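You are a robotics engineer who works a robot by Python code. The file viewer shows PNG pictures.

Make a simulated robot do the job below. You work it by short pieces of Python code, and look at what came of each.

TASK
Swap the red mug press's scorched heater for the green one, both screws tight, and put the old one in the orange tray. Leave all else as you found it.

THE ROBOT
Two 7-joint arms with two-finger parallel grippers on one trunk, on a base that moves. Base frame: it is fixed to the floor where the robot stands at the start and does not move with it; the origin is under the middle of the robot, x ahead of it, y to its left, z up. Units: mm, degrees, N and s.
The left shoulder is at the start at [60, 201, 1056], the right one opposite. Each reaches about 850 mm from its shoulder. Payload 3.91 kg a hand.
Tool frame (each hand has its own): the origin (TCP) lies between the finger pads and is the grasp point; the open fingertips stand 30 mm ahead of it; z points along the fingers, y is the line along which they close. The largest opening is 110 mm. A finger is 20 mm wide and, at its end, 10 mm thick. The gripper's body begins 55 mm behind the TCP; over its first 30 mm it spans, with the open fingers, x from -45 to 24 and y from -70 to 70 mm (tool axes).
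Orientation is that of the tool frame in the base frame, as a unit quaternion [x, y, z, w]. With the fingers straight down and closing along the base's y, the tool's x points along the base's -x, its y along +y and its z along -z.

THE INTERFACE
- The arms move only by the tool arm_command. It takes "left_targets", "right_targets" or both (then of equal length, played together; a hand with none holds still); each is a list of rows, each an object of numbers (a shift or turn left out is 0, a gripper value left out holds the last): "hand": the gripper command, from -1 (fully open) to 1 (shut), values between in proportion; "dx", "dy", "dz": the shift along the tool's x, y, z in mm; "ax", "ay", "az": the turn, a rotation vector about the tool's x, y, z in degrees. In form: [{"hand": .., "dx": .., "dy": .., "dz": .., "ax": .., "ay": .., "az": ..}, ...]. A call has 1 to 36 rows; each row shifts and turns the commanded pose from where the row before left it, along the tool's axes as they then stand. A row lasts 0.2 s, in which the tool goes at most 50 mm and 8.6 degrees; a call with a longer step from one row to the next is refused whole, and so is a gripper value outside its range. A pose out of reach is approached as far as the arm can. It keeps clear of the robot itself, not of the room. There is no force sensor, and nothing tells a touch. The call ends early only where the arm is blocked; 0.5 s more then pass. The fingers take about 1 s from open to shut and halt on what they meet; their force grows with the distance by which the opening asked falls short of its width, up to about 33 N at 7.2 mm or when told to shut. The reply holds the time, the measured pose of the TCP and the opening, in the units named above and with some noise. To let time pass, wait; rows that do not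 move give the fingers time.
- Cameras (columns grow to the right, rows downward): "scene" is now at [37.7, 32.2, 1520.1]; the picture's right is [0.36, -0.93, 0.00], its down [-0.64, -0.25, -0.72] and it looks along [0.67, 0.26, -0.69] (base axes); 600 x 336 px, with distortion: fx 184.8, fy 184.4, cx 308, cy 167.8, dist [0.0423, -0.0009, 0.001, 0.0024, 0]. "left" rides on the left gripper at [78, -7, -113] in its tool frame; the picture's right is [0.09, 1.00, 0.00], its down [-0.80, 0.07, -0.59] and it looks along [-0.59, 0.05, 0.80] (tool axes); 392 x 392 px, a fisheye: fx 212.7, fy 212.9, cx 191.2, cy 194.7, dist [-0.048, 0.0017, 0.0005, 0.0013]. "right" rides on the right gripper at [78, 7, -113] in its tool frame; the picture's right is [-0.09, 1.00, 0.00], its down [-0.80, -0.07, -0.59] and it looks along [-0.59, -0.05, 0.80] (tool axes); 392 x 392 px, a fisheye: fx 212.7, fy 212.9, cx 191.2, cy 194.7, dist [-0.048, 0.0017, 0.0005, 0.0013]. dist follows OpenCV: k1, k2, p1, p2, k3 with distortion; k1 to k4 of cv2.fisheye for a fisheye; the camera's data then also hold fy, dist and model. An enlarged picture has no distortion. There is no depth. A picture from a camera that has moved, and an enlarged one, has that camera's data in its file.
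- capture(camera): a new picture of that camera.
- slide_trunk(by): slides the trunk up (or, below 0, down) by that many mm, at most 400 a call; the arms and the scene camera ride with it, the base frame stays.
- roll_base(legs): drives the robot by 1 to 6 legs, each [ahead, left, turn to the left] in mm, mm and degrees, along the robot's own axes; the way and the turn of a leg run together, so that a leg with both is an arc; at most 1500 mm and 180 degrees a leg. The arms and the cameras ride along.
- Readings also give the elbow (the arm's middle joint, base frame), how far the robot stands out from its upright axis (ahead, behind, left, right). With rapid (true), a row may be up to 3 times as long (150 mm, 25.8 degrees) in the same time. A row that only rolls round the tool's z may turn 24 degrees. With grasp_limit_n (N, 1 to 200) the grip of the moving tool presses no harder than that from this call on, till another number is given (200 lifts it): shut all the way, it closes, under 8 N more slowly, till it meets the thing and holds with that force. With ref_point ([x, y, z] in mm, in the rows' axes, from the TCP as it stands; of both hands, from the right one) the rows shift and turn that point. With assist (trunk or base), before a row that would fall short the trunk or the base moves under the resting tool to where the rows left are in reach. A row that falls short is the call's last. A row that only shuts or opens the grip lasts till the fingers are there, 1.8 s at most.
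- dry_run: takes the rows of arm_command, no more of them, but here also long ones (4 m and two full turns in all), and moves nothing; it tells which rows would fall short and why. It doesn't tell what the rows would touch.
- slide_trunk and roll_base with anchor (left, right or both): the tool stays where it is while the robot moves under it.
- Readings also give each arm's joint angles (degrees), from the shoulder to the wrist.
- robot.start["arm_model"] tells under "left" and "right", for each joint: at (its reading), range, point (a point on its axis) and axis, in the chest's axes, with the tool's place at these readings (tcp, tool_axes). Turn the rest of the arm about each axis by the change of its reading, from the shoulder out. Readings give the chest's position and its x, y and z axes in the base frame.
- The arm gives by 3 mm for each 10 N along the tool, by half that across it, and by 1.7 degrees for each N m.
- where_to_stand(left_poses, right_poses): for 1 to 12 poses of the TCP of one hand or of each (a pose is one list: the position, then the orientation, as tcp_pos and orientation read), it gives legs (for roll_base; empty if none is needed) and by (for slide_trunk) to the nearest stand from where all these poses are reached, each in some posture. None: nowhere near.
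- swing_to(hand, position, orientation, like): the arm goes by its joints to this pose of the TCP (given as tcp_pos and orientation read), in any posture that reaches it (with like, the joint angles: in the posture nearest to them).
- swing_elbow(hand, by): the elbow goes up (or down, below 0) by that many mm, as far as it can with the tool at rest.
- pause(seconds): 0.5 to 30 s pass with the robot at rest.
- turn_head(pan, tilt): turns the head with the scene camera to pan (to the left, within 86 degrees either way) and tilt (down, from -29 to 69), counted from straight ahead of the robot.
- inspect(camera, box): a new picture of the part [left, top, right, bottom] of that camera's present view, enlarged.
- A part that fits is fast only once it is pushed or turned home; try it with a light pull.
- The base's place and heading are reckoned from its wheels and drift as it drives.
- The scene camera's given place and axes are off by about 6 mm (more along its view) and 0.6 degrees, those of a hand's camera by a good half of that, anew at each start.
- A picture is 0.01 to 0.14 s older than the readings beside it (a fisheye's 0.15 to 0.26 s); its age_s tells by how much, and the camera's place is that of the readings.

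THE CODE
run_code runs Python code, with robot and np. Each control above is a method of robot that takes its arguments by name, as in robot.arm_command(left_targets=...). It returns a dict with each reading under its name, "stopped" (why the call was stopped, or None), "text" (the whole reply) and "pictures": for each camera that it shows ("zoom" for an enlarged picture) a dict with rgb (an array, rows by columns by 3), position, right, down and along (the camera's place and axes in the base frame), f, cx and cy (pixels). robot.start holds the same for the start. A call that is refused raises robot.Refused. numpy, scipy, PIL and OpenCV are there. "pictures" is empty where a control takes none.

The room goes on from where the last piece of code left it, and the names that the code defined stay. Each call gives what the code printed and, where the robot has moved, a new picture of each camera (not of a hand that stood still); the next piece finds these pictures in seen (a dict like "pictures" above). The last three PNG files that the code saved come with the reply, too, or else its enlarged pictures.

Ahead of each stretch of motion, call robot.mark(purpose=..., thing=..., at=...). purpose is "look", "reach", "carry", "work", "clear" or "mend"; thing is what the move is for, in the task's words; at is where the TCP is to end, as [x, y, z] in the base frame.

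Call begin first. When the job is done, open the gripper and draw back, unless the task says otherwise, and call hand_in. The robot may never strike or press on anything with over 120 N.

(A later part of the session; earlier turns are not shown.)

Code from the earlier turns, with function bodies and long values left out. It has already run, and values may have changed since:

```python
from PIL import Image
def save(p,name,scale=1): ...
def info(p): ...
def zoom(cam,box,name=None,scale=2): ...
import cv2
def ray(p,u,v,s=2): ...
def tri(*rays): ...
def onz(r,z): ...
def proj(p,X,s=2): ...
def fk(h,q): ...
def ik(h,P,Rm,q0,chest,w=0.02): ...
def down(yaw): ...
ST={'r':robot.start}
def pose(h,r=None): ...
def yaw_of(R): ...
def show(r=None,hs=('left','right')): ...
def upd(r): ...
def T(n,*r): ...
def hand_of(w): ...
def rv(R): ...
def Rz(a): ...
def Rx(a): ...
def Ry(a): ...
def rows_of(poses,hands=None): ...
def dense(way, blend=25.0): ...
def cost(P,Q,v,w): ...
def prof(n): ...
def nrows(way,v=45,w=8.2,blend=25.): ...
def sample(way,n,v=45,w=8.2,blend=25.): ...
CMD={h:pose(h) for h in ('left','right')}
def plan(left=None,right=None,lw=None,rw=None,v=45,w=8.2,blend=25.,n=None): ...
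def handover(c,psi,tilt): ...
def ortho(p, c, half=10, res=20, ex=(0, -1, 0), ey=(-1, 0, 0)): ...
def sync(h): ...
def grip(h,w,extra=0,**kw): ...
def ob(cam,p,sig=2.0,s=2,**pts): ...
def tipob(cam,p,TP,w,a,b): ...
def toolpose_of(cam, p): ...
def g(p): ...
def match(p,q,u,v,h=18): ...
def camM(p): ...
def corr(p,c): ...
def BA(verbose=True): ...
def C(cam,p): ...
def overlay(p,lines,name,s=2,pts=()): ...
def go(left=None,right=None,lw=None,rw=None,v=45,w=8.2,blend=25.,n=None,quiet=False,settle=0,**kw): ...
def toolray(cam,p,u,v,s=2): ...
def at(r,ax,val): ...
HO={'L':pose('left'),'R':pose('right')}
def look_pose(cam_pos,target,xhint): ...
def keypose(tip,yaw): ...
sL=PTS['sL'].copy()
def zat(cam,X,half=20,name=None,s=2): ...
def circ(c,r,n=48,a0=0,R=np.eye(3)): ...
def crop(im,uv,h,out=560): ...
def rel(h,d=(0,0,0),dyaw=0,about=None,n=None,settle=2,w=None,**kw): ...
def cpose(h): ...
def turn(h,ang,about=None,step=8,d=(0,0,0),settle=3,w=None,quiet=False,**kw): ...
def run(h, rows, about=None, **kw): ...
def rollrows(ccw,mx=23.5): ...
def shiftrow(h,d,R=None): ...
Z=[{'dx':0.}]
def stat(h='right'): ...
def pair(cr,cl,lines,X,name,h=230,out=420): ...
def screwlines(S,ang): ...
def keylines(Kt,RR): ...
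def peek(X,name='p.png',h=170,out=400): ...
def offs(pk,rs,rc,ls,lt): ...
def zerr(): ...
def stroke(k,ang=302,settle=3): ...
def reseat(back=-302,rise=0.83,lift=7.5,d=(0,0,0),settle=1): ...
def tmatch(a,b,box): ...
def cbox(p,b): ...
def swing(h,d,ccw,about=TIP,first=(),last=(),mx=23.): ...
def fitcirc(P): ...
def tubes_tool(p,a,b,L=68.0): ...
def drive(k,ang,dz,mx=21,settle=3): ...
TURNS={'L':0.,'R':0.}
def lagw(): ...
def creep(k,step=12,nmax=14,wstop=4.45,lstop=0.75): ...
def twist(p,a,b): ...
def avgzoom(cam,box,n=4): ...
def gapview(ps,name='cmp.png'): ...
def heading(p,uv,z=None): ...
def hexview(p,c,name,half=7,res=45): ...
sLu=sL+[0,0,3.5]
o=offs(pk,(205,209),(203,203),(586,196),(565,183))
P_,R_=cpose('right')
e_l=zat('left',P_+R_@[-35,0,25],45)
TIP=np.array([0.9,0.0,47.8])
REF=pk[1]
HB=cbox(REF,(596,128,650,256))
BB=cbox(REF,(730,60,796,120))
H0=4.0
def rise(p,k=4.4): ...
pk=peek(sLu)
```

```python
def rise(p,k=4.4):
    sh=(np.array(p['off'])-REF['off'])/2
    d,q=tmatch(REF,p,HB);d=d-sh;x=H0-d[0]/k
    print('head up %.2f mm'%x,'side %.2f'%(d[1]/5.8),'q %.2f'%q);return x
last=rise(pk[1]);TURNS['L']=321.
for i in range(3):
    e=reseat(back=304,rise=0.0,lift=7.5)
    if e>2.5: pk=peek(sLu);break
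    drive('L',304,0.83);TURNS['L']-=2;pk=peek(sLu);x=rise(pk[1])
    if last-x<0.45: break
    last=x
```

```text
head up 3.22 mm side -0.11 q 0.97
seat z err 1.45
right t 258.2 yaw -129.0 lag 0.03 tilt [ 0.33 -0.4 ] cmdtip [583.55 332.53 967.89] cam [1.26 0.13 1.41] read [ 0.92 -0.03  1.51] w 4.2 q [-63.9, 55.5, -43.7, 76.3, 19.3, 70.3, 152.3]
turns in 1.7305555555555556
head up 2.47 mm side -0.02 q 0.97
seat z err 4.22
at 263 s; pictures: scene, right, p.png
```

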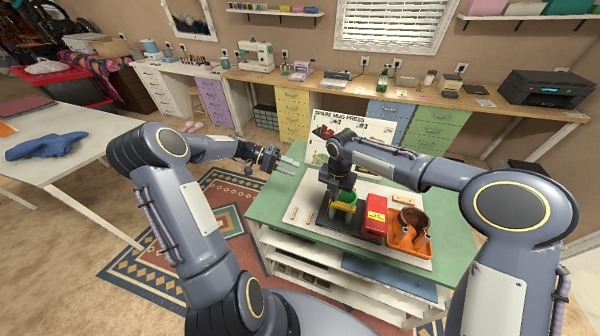

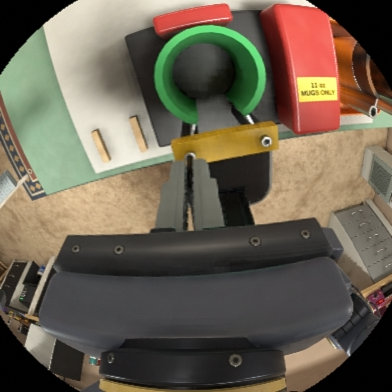

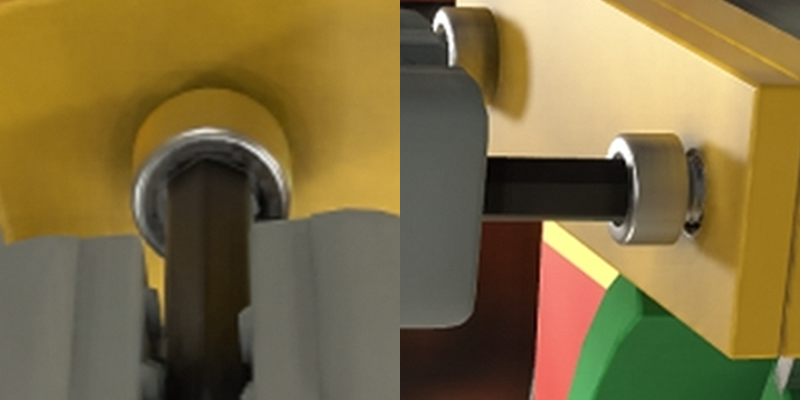

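```python
run('right',[{'dy':0.4,'az':4.}]+Z*3,TIP);e=zerr();print(e,lagw())
pk=peek(sLu)
```

```text
4.470269647949408 (np.float64(-0.09433216999666219), 4.2)
at 264 s; pictures: scene, right, p.png
```

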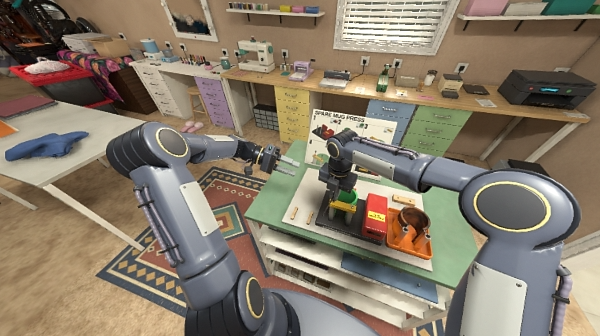

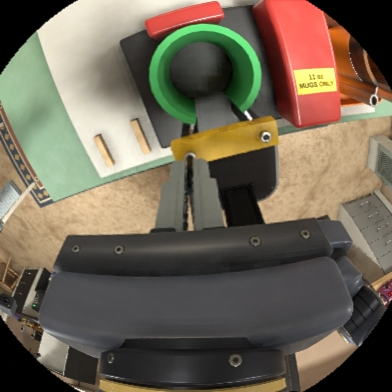

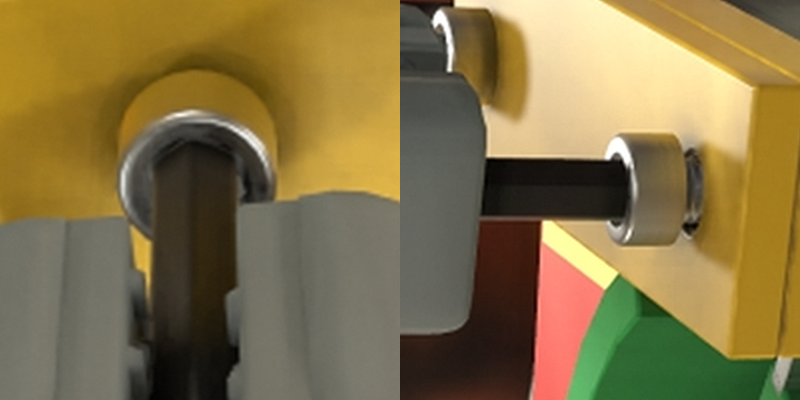

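```python
robot.mark(purpose='mend',thing='left screw',at=(CMD['right'][0]+[0,0,10]).tolist())
run('right',[{'dz':-5.},{'dz':-5.5}]+Z*3,TIP);stat()
pk=peek(sLu)
hz=avgzoom('right',[170,128,210,168]);ch_=C('right',hz)
Sx=onz(ray(C('right',pk[0]),*proj(C('right',pk[0]),sLu)),971)
hexview(ch_,Sx,'hz.png')
```

```text
right t 264.6 yaw 171.0 lag 0.41 tilt [ 0.14 -0.22] cmdtip [583.52 332.13 978.39] cam [ 1.31 -1.44 -2.43] read [-0.53 -0.48 -2.29] w 4.2 q [-25.8, 49.6, 24.3, 75.5, -33.2, 75.9, -112.6]
at 265 s; pictures: scene, right, p.png, hz.png
```

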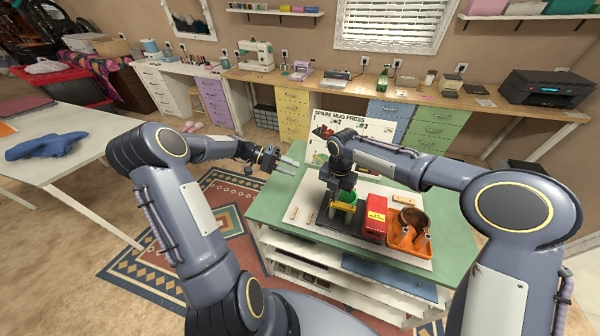

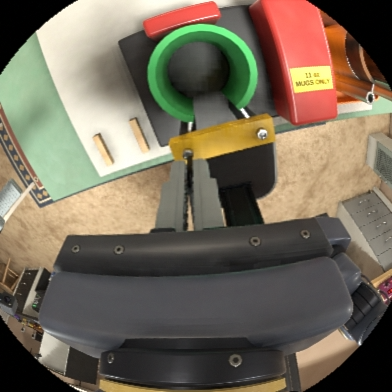

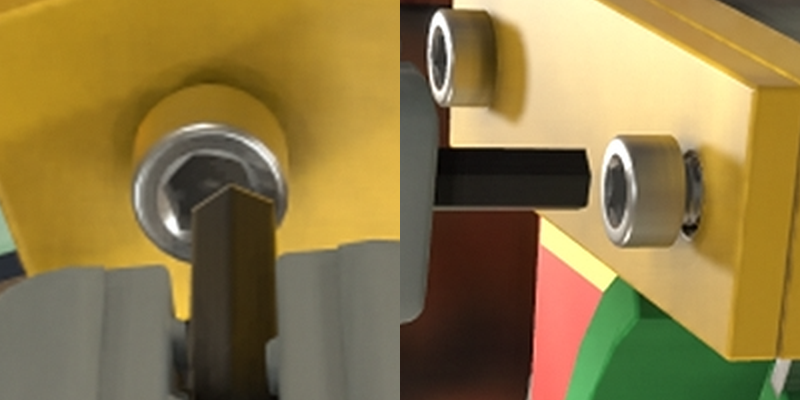

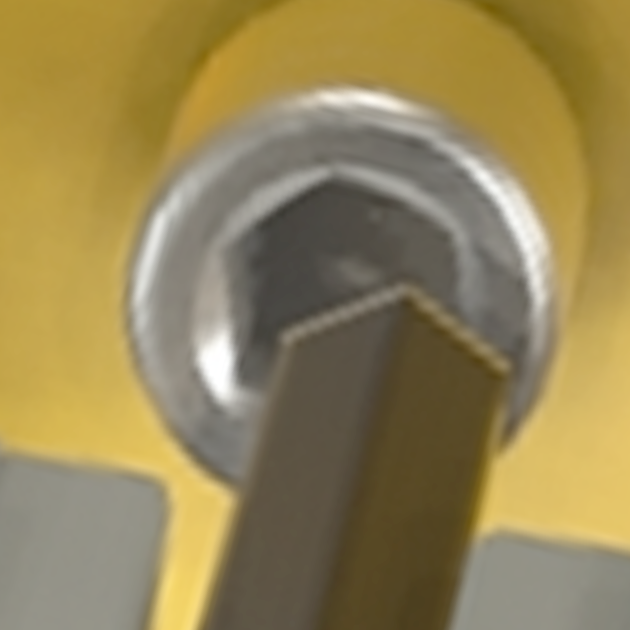

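```python
o=offs(pk,(210,194),(232,185),(618,191),(581,178))
robot.mark(purpose='work',thing='left screw',at=(CMD['right'][0]+[0,0,-9]).tolist())
r0=shiftrow('right',[o[0],o[1],-2.5]);r0['az']=-8.5
run('right',[r0,{'dz':2.0},{'dz':2.5},{'dz':3.0}]+Z*3,TIP);stat()
pk=peek(sLu)
```

```text
screw [585.11 332.3  970.59] [0.05, 0.05] tip in tool [ 0.19  0.06 49.46] [0.0, 0.0] offset [ 0.81  1.44 -3.7 ]
right t 266.1 yaw 179.5 lag 0.25 tilt [-0.22 -0.25] cmdtip [584.32 333.58 968.39] cam [ 0.27 -1.11  1.55] read [-0.52  0.11  1.61] w 4.2 q [-25.0, 50.9, 25.7, 75.4, -34.9, 75.9, -120.3]
at 266 s; pictures: scene, right, p.png
```

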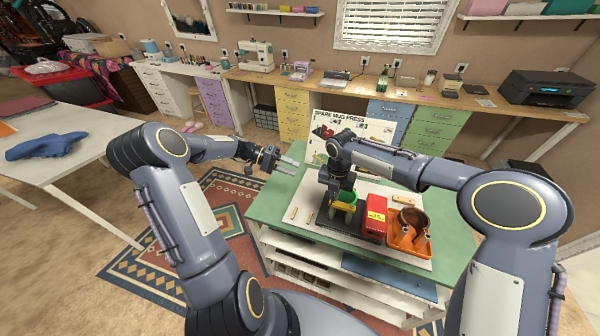

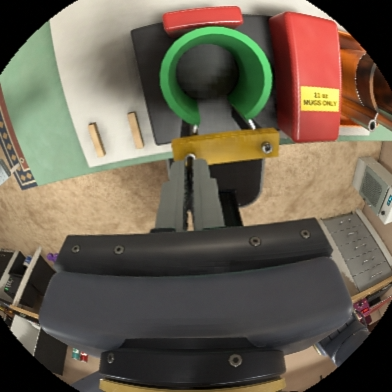

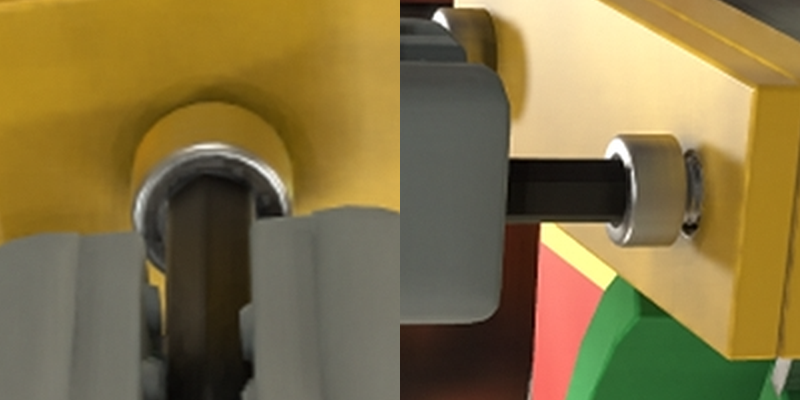

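```python
TURNS['L']=619.
ok=True
for i in range(2):
    drive('L',307,0.83);TURNS['L']-=5;pk=peek(sLu);x=rise(pk[1])
    if last-x<0.45: ok=False;break
    last=x
    e=reseat(back=307,rise=0.0,lift=7.5,settle=1+2*i)
    if e>2.8: ok=False;break
pk=peek(sLu);print(ok)
```

```text
right t 270.2 yaw -127.5 lag 0.32 tilt [-0.07 -0.4 ] cmdtip [584.32 333.58 967.56] cam [ 0.76 -1.22  1.15] read [-0.78 -1.66  0.74] w 4.2 q [-64.0, 56.0, -44.1, 75.9, 19.4, 70.7, 151.1]
turns in 2.566666666666667
head up 1.60 mm side -0.13 q 0.97
seat z err 3.41
False
at 275 s; pictures: scene, p.png
```

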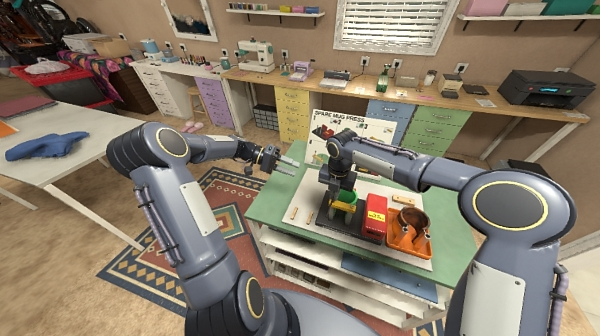

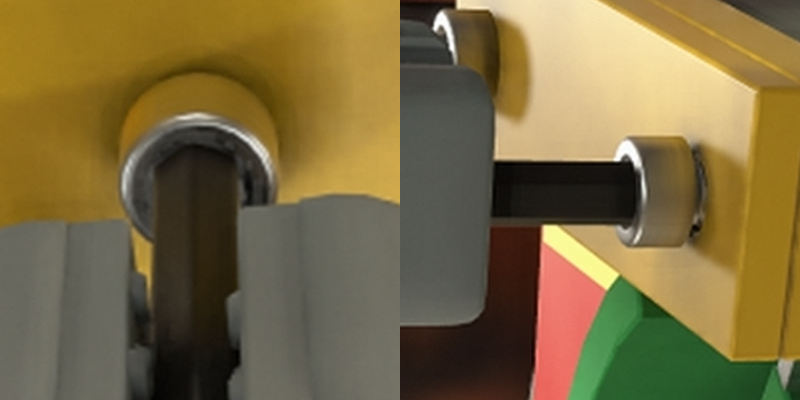

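```python
robot.mark(purpose='mend',thing='left screw',at=(CMD['right'][0]+[0,0,10]).tolist())
run('right',[{'dz':-5.},{'dz':-5.5}]+Z*3,TIP);stat()
def hexlook(X,ztop):
    global pk
    pk=peek(X)
    hz=avgzoom('right',[170,128,210,168]);Sx=onz(ray(C('right',pk[0]),*proj(C('right',pk[0]),X)),ztop)
    hexview(C('right',hz),Sx,'hz.png',7,36)
hexlook(sLu,970)
```

```text
right t 275.6 yaw 179.5 lag 0.45 tilt [ 0.29 -0.23] cmdtip [584.32 333.58 978.06] cam [ 1.27  0.16 -2.73] read [ 1.98  1.31 -2.26] w 4.2 q [-25.2, 50.4, 25.7, 74.9, -34.3, 76.4, -120.5]
at 276 s; pictures: scene, right, p.png, hz.png
```

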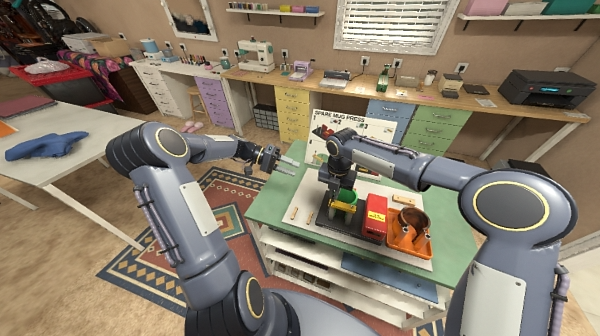

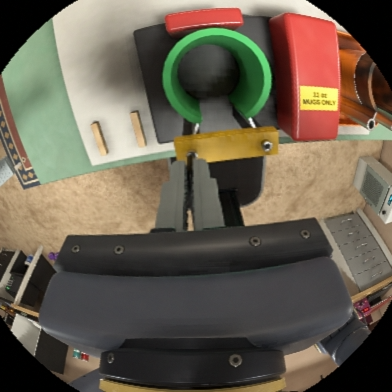

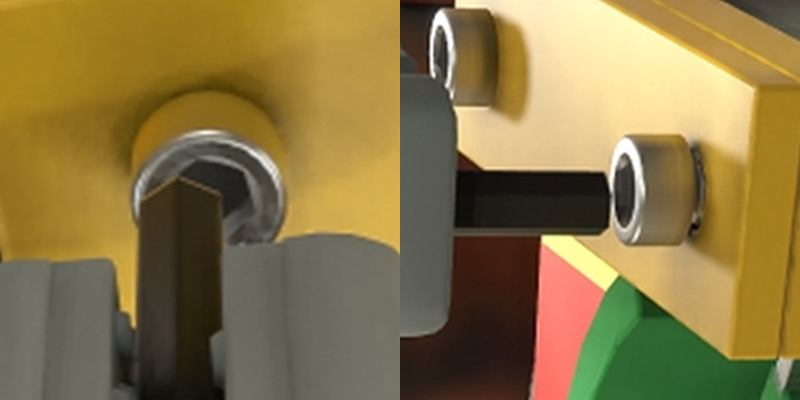

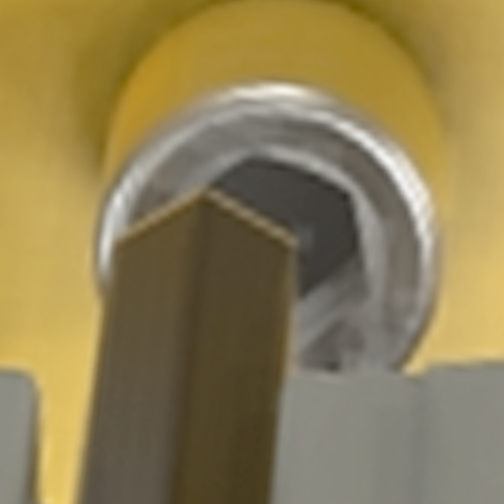

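```python
o=offs(pk,(210,199),(179,177),(625,190),(601,203))
robot.mark(purpose='work',thing='left screw',at=(CMD['right'][0]+[0,0,-9]).tolist())
r0=shiftrow('right',[o[0]*0.8,o[1]*0.8,-2.0]);r0['az']=-6.
run('right',[r0,{'dz':1.2}]+Z*3,TIP);stat()
pk=peek(sLu)
```

```text
screw [584.81 332.29 970.06] [0.2, 0.2] tip in tool [ 0.5   0.04 49.76] [0.37, 0.37] offset [-0.58 -1.67 -3.32]
right t 276.7 yaw -174.5 lag 0.52 tilt [ 0.24 -0.34] cmdtip [583.86 332.24 974.86] cam [ 1.    0.31 -2.51] read [ 0.54 -0.46 -2.36] w 4.2 q [-24.3, 50.5, 26.8, 75.6, -35.4, 76.1, -125.8]
at 277 s; pictures: scene, right, p.png
```

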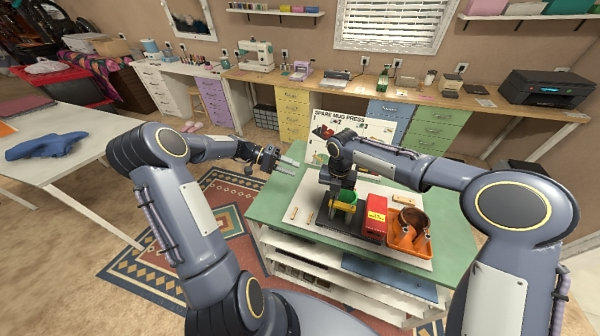

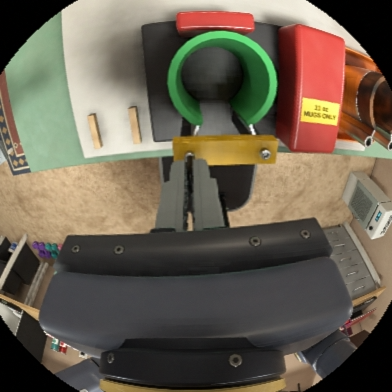

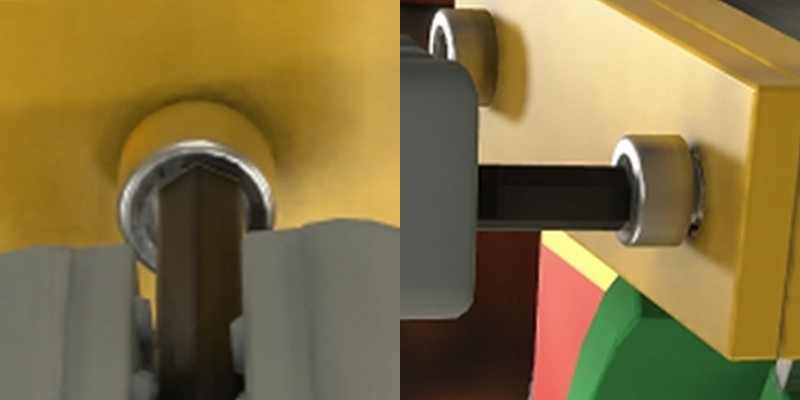

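```python
run('right',[shiftrow('right',[-0.6,0.1,-1.4]),{'dz':2.9}]+Z*3,TIP);stat()
pk=peek(sLu)
```

```text
right t 277.8 yaw -174.5 lag 0.53 tilt [ 0.2  -0.65] cmdtip [583.26 332.34 970.56] cam [ 0.52 -0.26 -3.33] read [ 1.14 -0.26 -1.96] w 4.2 q [-24.3, 50.5, 26.7, 76.5, -35.6, 75.2, -125.4]
at 278 s; pictures: scene, right, p.png
```

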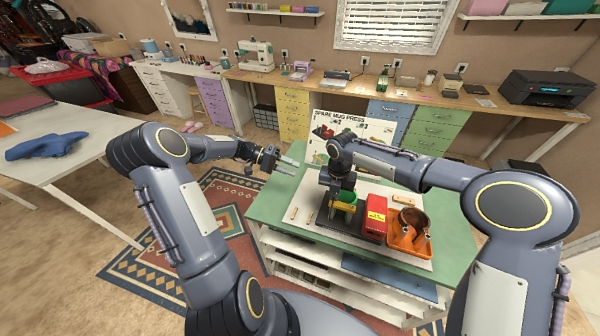

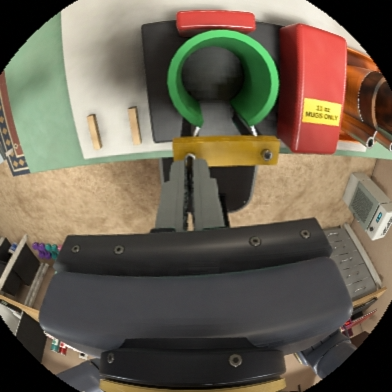

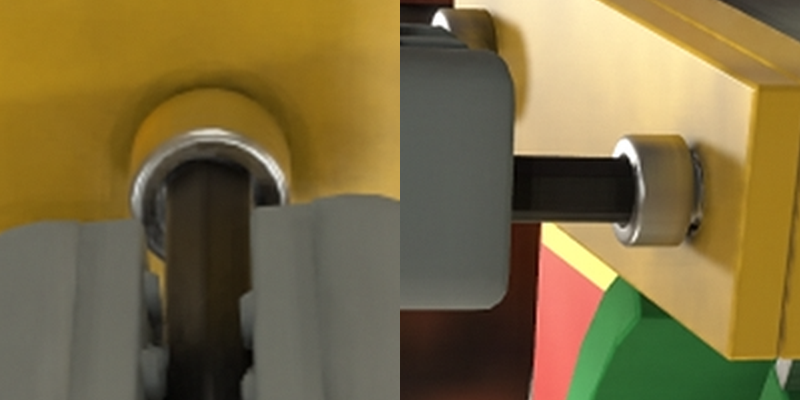

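```python
TURNS['L']=915.
drive('L',306,1.4);TURNS['L']-=4;pk=peek(sLu,'p1.png');last=rise(pk[1])
run('right',[{'dz':-5.},{'dz':-4.5}]+Z+rollrows(305)+[{'dz':2.5}]+Z*3,TIP);stat()
hexlook(sL+[0,0,1],969)
```

```text
right t 281.9 yaw -120.5 lag 0.50 tilt [ 0.34 -0.18] cmdtip [583.26 332.34 969.16] cam [ 1.08 -0.54 -2.28] read [ 1.3  -0.07 -1.96] w 4.2 q [-63.0, 55.1, -42.2, 76.3, 18.1, 70.0, 144.9]
turns in 3.386111111111111
head up 0.75 mm side -0.09 q 0.98
right t 286.4 yaw -175.5 lag 0.31 tilt [ 0.08 -0.04] cmdtip [583.26 332.34 976.16] cam [ 0.32 -0.33 -4.  ] read [ 0.54 -0.87 -3.46] w 4.2 q [-24.7, 50.4, 26.3, 75.5, -34.8, 76.4, -125.3]
at 286 s; pictures: scene, right, p1.png, p.png, hz.png
```

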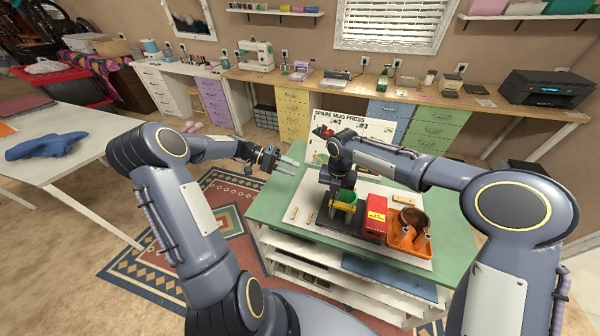

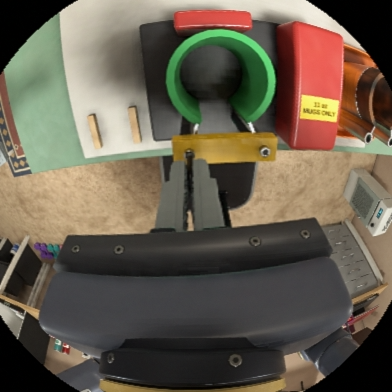

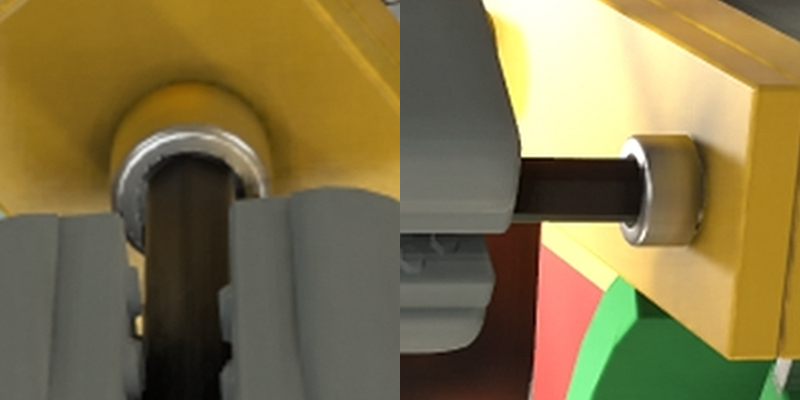

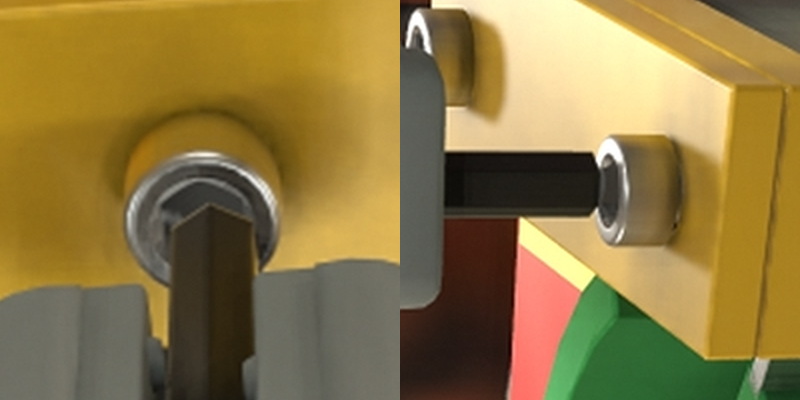

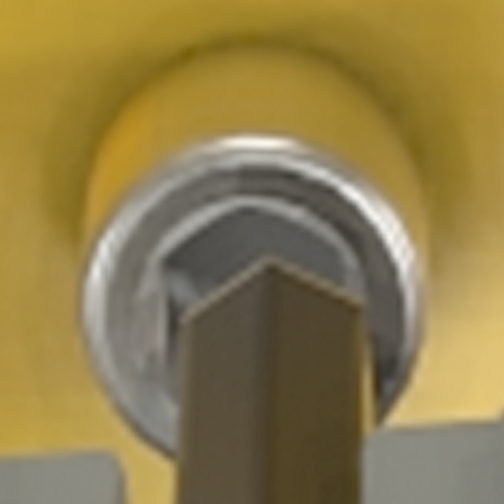

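```python
o=offs(pk,(204,221),(209,203),(609,190),(589,184))
run('right',[shiftrow('right',[o[0],o[1],-1.2]),{'dz':2.0},{'dz':-o[2]+4.0+0.8-3.2}]+Z*3,TIP);stat()
pk=peek(sL+[0,0,1])
```

```text
screw [584.54 332.64 969.57] [0.37, 0.37] tip in tool [ 1.36 -0.02 48.24] [0.47, 0.47] offset [ 0.48  0.52 -2.15]
right t 287.7 yaw -175.5 lag 0.42 tilt [ 0.05 -0.14] cmdtip [583.74 332.86 969.21] cam [ 1.44 -0.55 -1.8 ] read [ 0.86 -0.19 -2.01] w 4.2 q [-24.6, 50.8, 26.1, 75.8, -35.1, 75.6, -125.0]
at 288 s; pictures: scene, right, p.png
```

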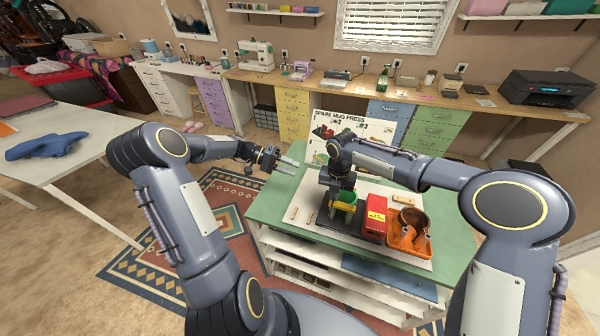

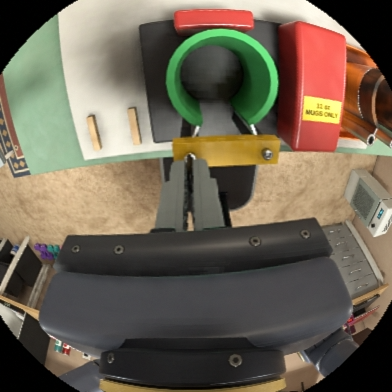

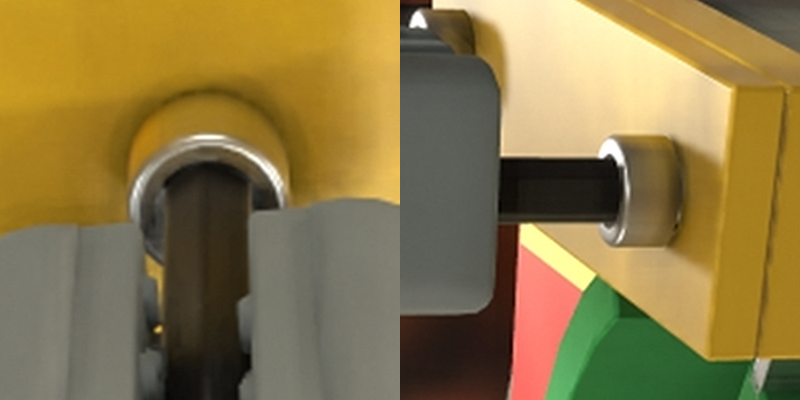

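```python
TURNS['L']=1215.
drive('L',216,0.8,settle=0);print(lagw())
if lagw()[1]<4.45: creep('L',step=12,nmax=7,wstop=4.6,lstop=0.5)
gv=zoom('right',[165,135,215,235]);gapview([gv]);pk=peek(sL)
```

```text
right t 290.5 yaw -31.5 lag 0.43 tilt [-0.07 -0.24] cmdtip [583.74 332.86 968.41] cam [ 1.26 -1.11 -1.39] read [ 1.79  0.01 -1.21] w 4.2 q [-52.7, 50.4, -22.8, 75.4, 1.4, 68.8, 67.0]
turns in 3.9694444444444446
(np.float64(-0.3616111304322122), 4.2)
turns 4.003 yaw -44 lag -0.53 w 4.2 j7 77.6
turns 4.036 yaw -56 lag 0.04 w 4.2 j7 87.6
turns 4.069 yaw -68 lag 0.15 w 4.3 j7 97.8
turns 4.103 yaw -80 lag 0.49 w 4.7 j7 108.1
at 293 s; pictures: scene, right, cmp.png, p.png
```

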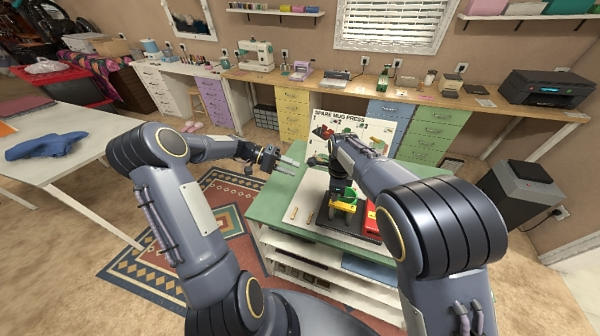

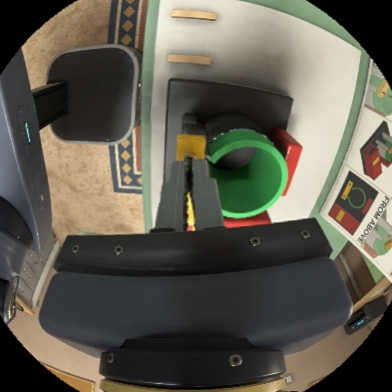

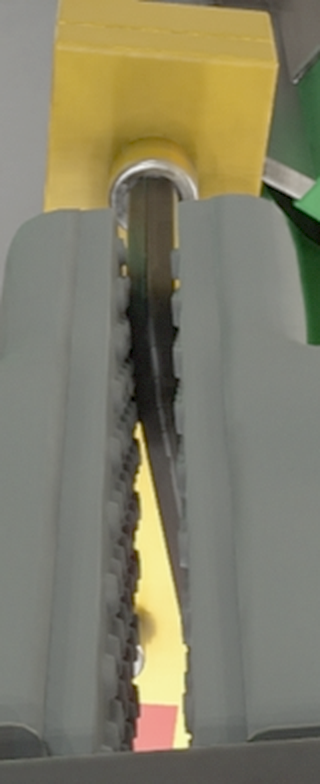

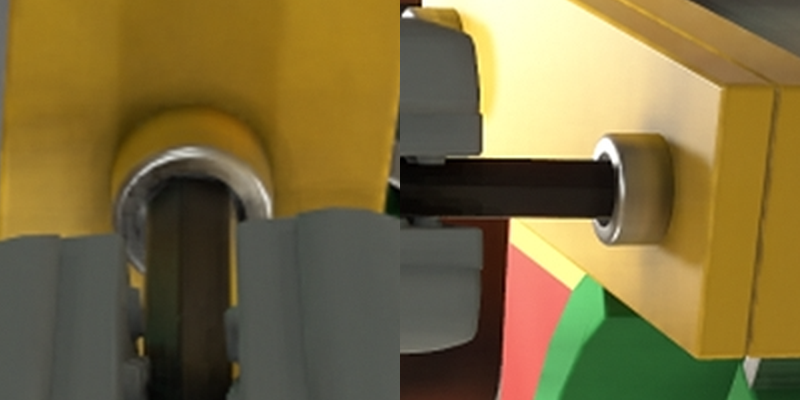

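```python
views=[gv]
for a in ([5.,5.],[4.,4.]):
    run('right',[{'az':x} for x in a]+Z*2,TIP);l,w=lagw();print('yaw %.0f lag %.2f w %.1f'%(yaw_of(CMD['right'][1]),l,w))
    views.append(zoom('right',[165,135,215,235]))
    if w>6.6: break
gapview(views);pk=peek(sL)
```

```text
yaw -90 lag 0.45 w 5.3
yaw -98 lag 0.76 w 6.4
at 295 s; pictures: scene, right, cmp.png, p.png
```

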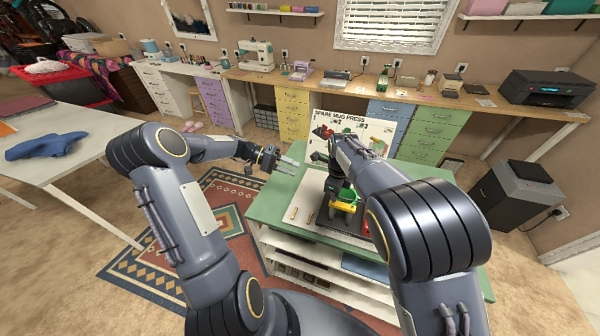

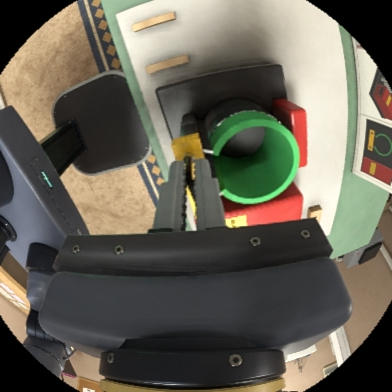

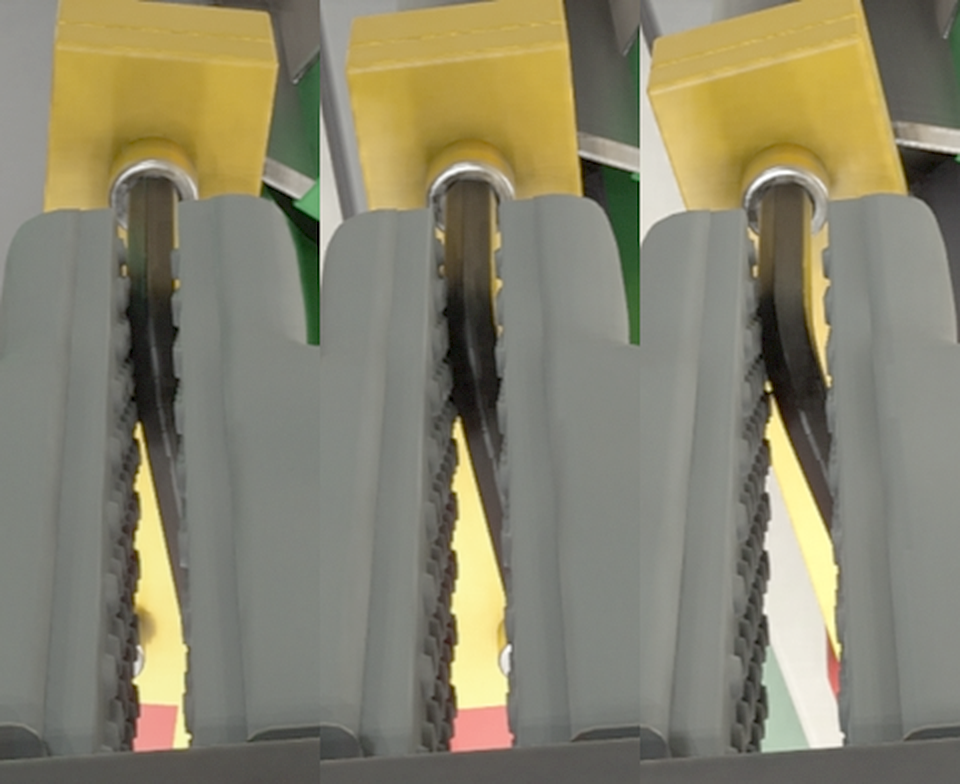

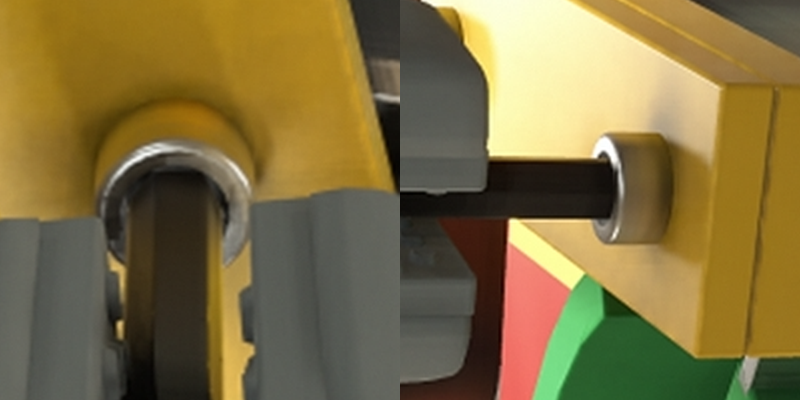

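```python
print([round(twist(v,a,b),1) for v,a,b in ((views[0],(379,430),(426,620)),(views[1],(377,420),(425,590)),(views[2],(370,390),(436,565)))])
run('right',[{'az':3.}]+Z,TIP);print(lagw())
run('right',[{'az':-7.},{'az':-7.},{'az':-5.}]+Z,TIP);print(lagw())
run('right',[{'dz':-3.},{'dz':-3.}]+Z*2,TIP);e=zerr();print(e,lagw())
pk=peek(sL)
```

```text
[-8.65 -2.35 15.6 ] [-33.42   0.19  15.6 ]
[-7.47 -2.42 15.6 ] [-29.28   0.42  15.6 ]
[-3.97 -2.74 15.6 ] [-26.03   1.82  15.6 ]
[np.float64(5.8), np.float64(7.4), np.float64(11.7)]
(np.float64(0.2999486482679498), 7.0)
(np.float64(-0.6192210064052885), 4.6)
-2.8966334523088335 (np.float64(-0.5225752906048118), 4.2)
at 297 s; pictures: scene, right, p.png
```

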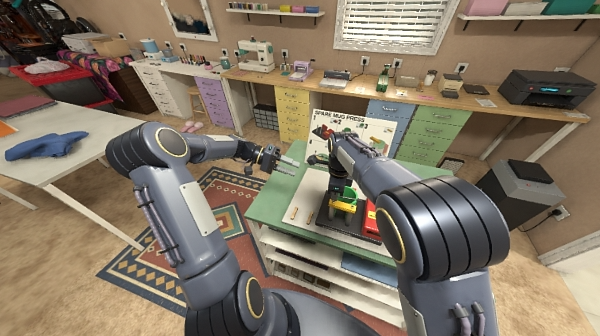

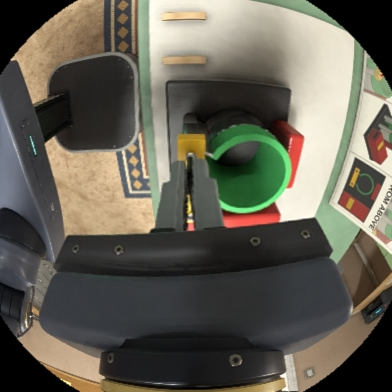

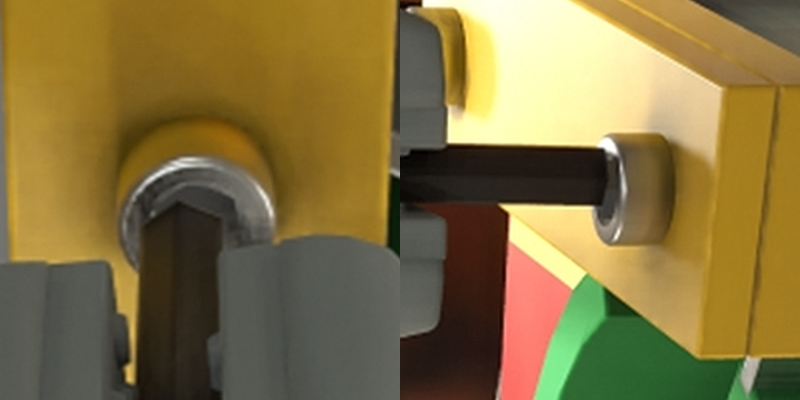

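```python
import os,glob
fs=sorted(glob.glob('*_zoom.png')+glob.glob('*/*_zoom.png'));print(len(fs),os.getcwd())
for f in fs[38:75]:
    im=Image.open(f);s=str(im.info);print(f,im.size,s[:230])
```

```text
229 /workdir/runs/start0
pics/052_zoom.png (392, 392) {}
pics/053_zoom.png (392, 392) {}
pics/054_zoom.png (392, 392) {}
pics/055_zoom.png (392, 392) {}
pics/056_zoom.png (600, 332) {}
pics/059_zoom.png (392, 392) {}
pics/060_zoom.png (600, 332) {}
pics/063_zoom.png (392, 392) {}
pics/069_zoom.png (392, 392) {}
pics/071_zoom.png (392, 392) {}
pics/074_zoom.png (392, 392) {}
pics/076_zoom.png (392, 392) {}
pics/079_zoom.png (392, 392) {}
pics/081_zoom.png (392, 392) {}
pics/085_zoom.png (392, 392) {}
pics/087_zoom.png (392, 392) {}
pics/094_zoom.png (392, 392) {}
pics/096_zoom.png (392, 392) {}
pics/103_zoom.png (392, 392) {}
pics/105_zoom.png (392, 392) {}
pics/111_zoom.png (392, 392) {}
pics/114_zoom.png (392, 392) {}
pics/116_zoom.png (392, 392) {}
pics/122_zoom.png (392, 392) {}
pics/124_zoom.png (392, 392) {}
pics/129_zoom.png (392, 392) {}
pics/131_zoom.png (392, 392) {}
pics/136_zoom.png (392, 392) {}
pics/138_zoom.png (392, 392) {}
pics/143_zoom.png (392, 392) {}
pics/145_zoom.png (392, 392) {}
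pics/150_zoom.png (392, 392) {}
pics/152_zoom.png (392, 392) {}
pics/157_zoom.png (392, 392) {}
pics/159_zoom.png (392, 392) {}
pics/164_zoom.png (392, 392) {}
pics/166_zoom.png (392, 392) {}
at 297 s; pictures: none, as the robot has not moved
```

```python
now_l=zat('left',sL+[0,0,10],22)
first=np.array(Image.open('pics/076_zoom.png').convert('RGB'))
def cut(a,u,v): return np.array(Image.fromarray(a).crop((u-45,v-45,u+75,v+45)).resize((600,450),Image.BICUBIC))
N=np.asarray(now_l['rgb']).astype(np.uint8)
# align on the bar's near end
box=[290,140,372,300];m=cv2.matchTemplate(cv2.Canny(N,40,100).astype(np.float32),cv2.Canny(first,40,100)[box[1]:box[3],box[0]:box[2]].astype(np.float32),cv2.TM_CCORR);y,x=np.unravel_index(m.argmax(),m.shape);dx,dy=x-box[0],y-box[1];print(dx,dy)
Image.fromarray(np.hstack([cut(first,255,208),cut(N,255+dx,208+dy)])).save('cmp.png')
Image.fromarray(np.hstack([first,N])).resize((1176,588),Image.LANCZOS).save('cmp2.png')
```

```text
8 5
at 297 s; pictures: cmp.png, cmp2.png
```

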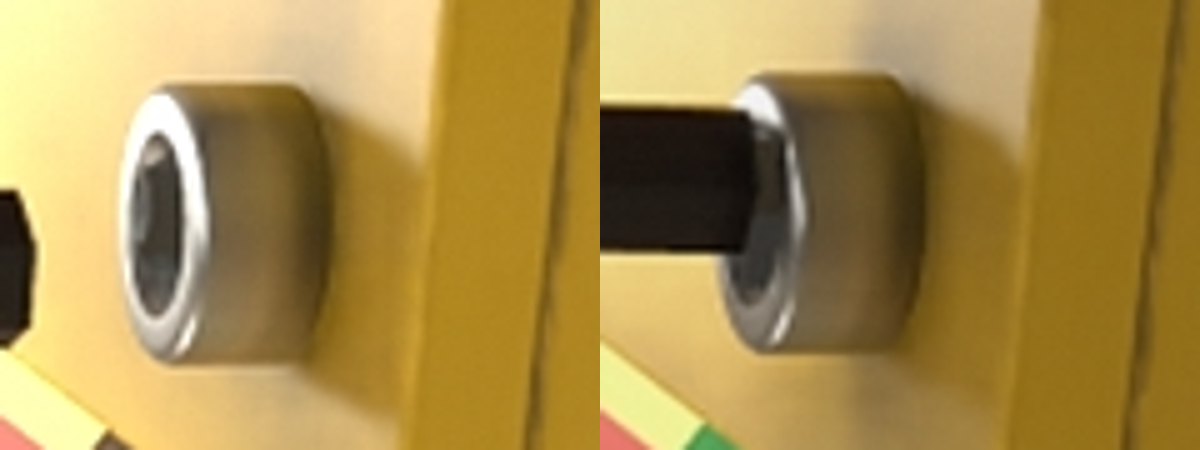

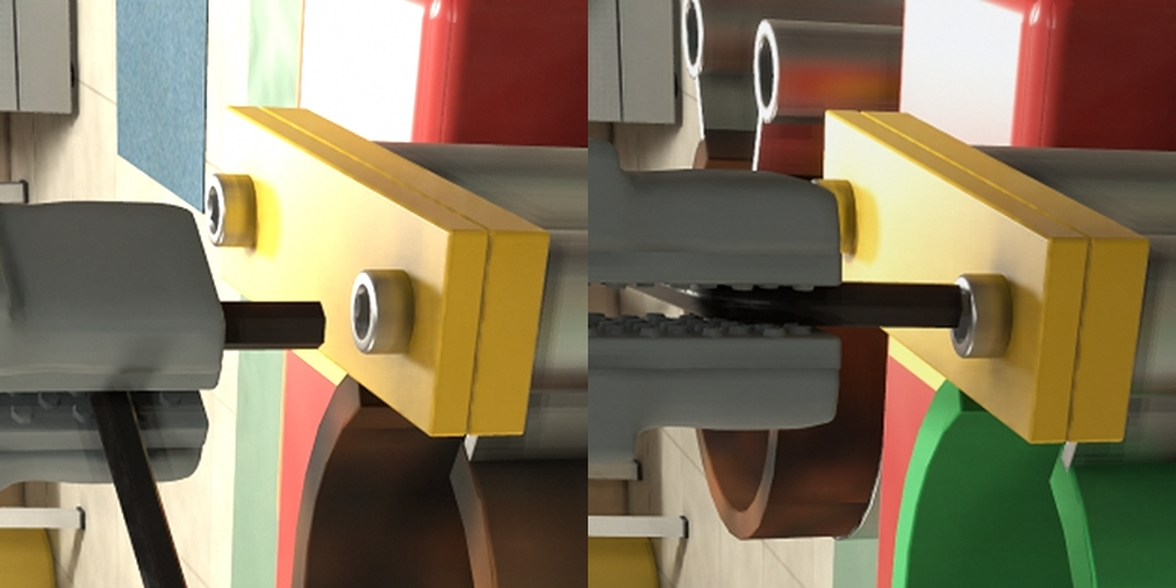

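```python
pRh2,RRh2=HO['R'];U,_,Vt=np.linalg.svd(RRh2);RRh2=U@Vt
robot.mark(purpose='carry',thing='hex key',at=pRh2.tolist())
y0=yaw_of(CMD['right'][1])
swing('right',[-12,15,14],160-y0,first=[{'dz':-6.},{'dz':-8.}])
go(right=[(pRh2,RRh2)],settle=3)
P_,R_=cpose('right')
K=[P_+R_@[0.5,0,48.3],P_+R_@[0.5,0,15.7],P_+R_@[0.5-92.4,0,15.7]]
k_l=zat('left',P_+R_@[-40,0,25],55);overlay(C('left',k_l),[K],'o1.png')
k_s=zat('scene',P_+R_@[-40,0,25],24);overlay(C('scene',k_s),[K],'o2.png')
```

```text
right rows 10 at [ 562.7  375.3 1036.2] err [ 0.4  0.2 -2.6] rot err [-0.15 -0.33 -0.38] w 4.2 q [-8.3, 39.9, 35.5, 101.9, -23.2, 24.2, -114.0]
at 303 s; pictures: scene, right, o1.png, o2.png
```

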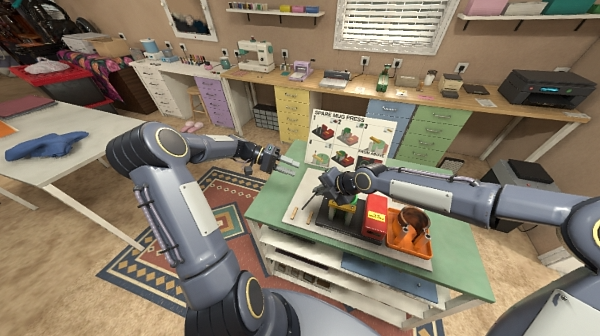

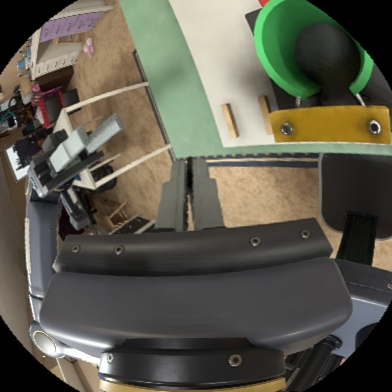

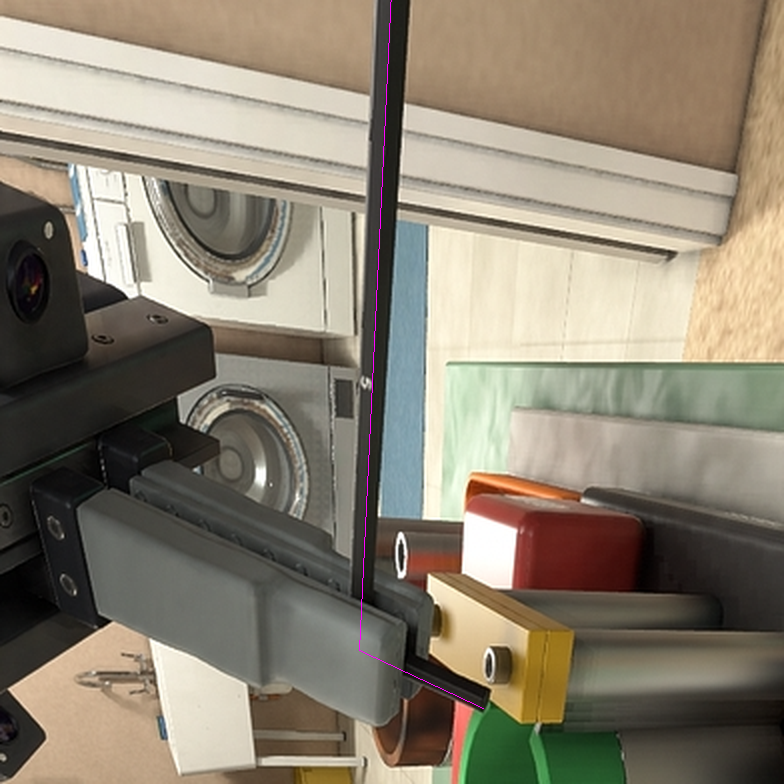

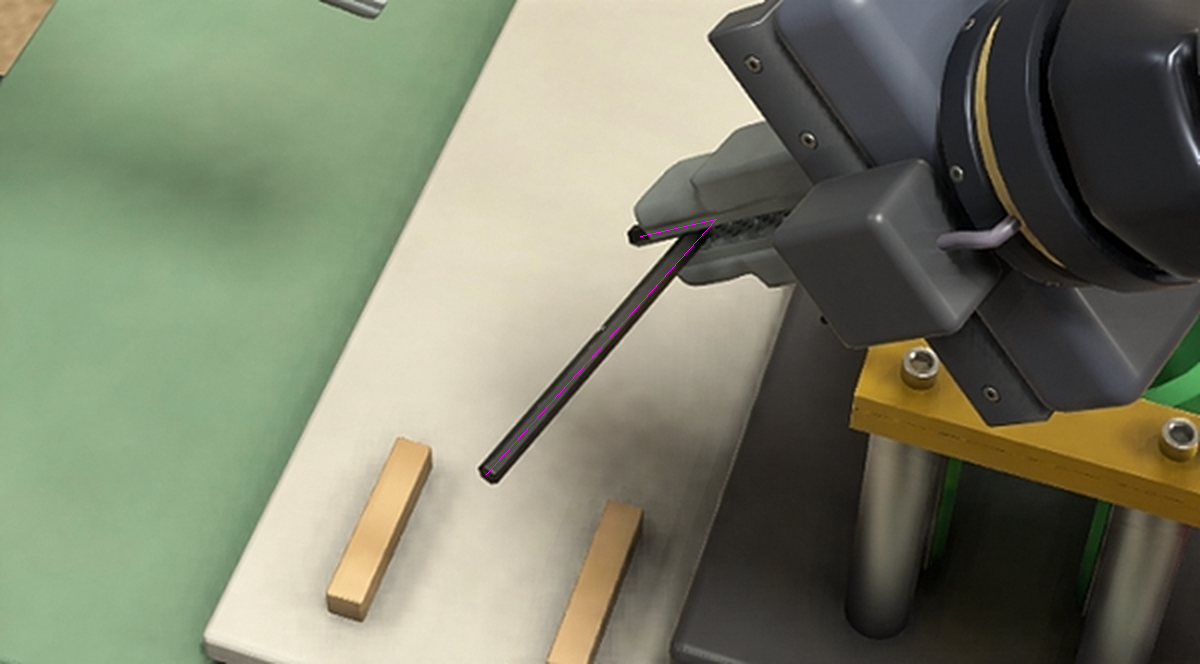

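```python
cW=P_+R_@[0.5,0,15.7];e_l,e_s=-R_[:,0],R_[:,2]
RL2=np.c_[e_l,e_s,np.cross(e_l,e_s)];pL2=cW+44*e_l-24*RL2[:,2]
sync('left')
robot.mark(purpose='reach',thing='hex key',at=pL2.tolist())
way=[(pL2-65*RL2[:,2],RL2),(pL2,RL2)]
out,_=plan(left=way,v=35,blend=15);d=robot.dry_run(**out);print(d['text'])
if 'every row' in d['text']:
    go(left=way,lw=22,v=35,blend=15,settle=3)
    k_l=zoom('left',[130,100,270,240],'k_l.png')
```

```text
every row is in reach
left rows 11 at [ 529.4  414.5 1039.9] err [-1.17  0.45  0.21] rot err [0.12 0.28 0.38] w 22.3 q [20.4, 20.9, 13.4, 101.4, 19.5, 74.4, -27.6]
at 305 s; pictures: scene, left, k_l.png
```

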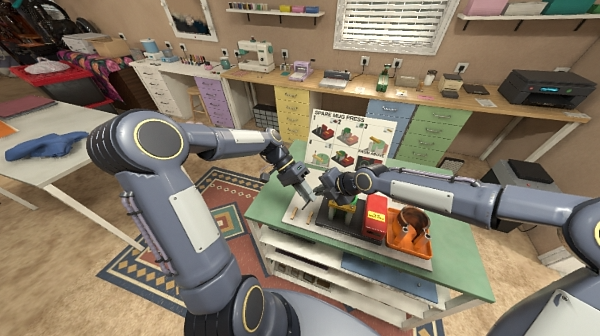

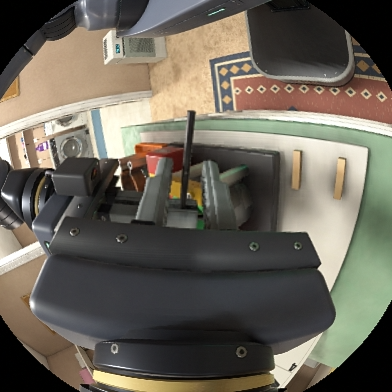

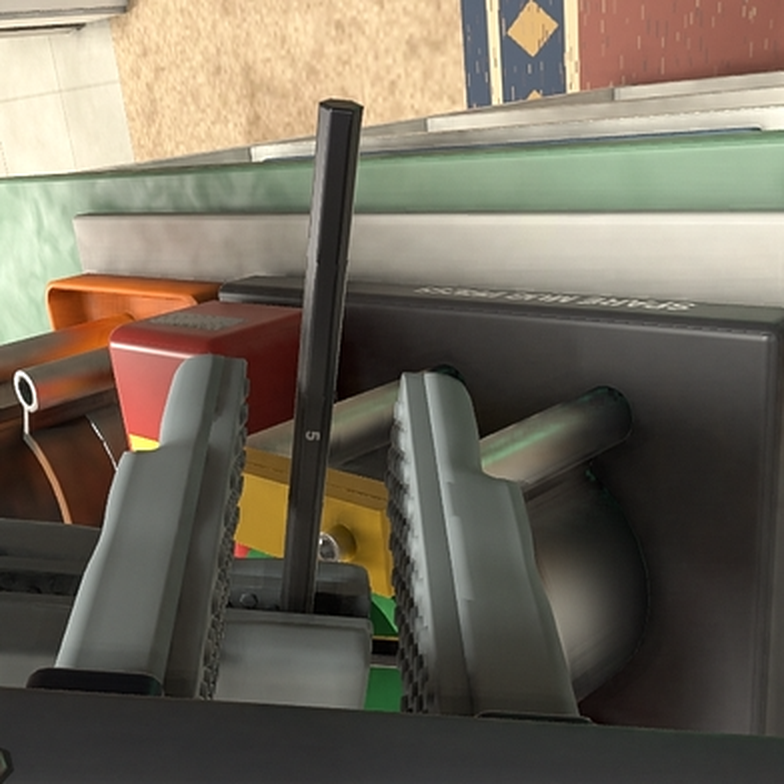

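```python
run('left',[{'dy':-1.0,'dx':-0.5,'hand':hand_of(12)},{'hand':1.0}]+Z);print(ST['r']['left_grip_width'])
if 3.0<ST['r']['left_grip_width']<7:
    REND=(np.array([470,110,1110.]),Rx(10)@down(150))
    robot.mark(purpose='clear',thing='hex key',at=REND[0].tolist())
    grip('right',30)
    p,R=CMD['right']
    go(right=[(p-70*R[:,2],R),REND],rw=110*0.28,blend=20)
k_l=zoom('left',[130,100,270,240],'k_l.png')
pL,RL=cpose('left');K=[pL+RL@[48.4,0,24],pL+RL@[-44,0,24],pL+RL@[-44,32.6,24]]
k_s=zoom('scene',[285,170,335,215]);overlay(C('scene',k_s),[K],'o2.png')
```

```text
4.7
right grip -> 30.4 None
right rows 9 at [ 468.8  110.  1107. ] err [-1.2  0.  -3. ] rot err [ 0.3  -0.11 -0.4 ] w 30.4 q [15.2, 2.4, 38.6, 109.7, -10.9, 72.9, -122.5]
at 309 s; pictures: scene, right, left, k_l.png, o2.png
```

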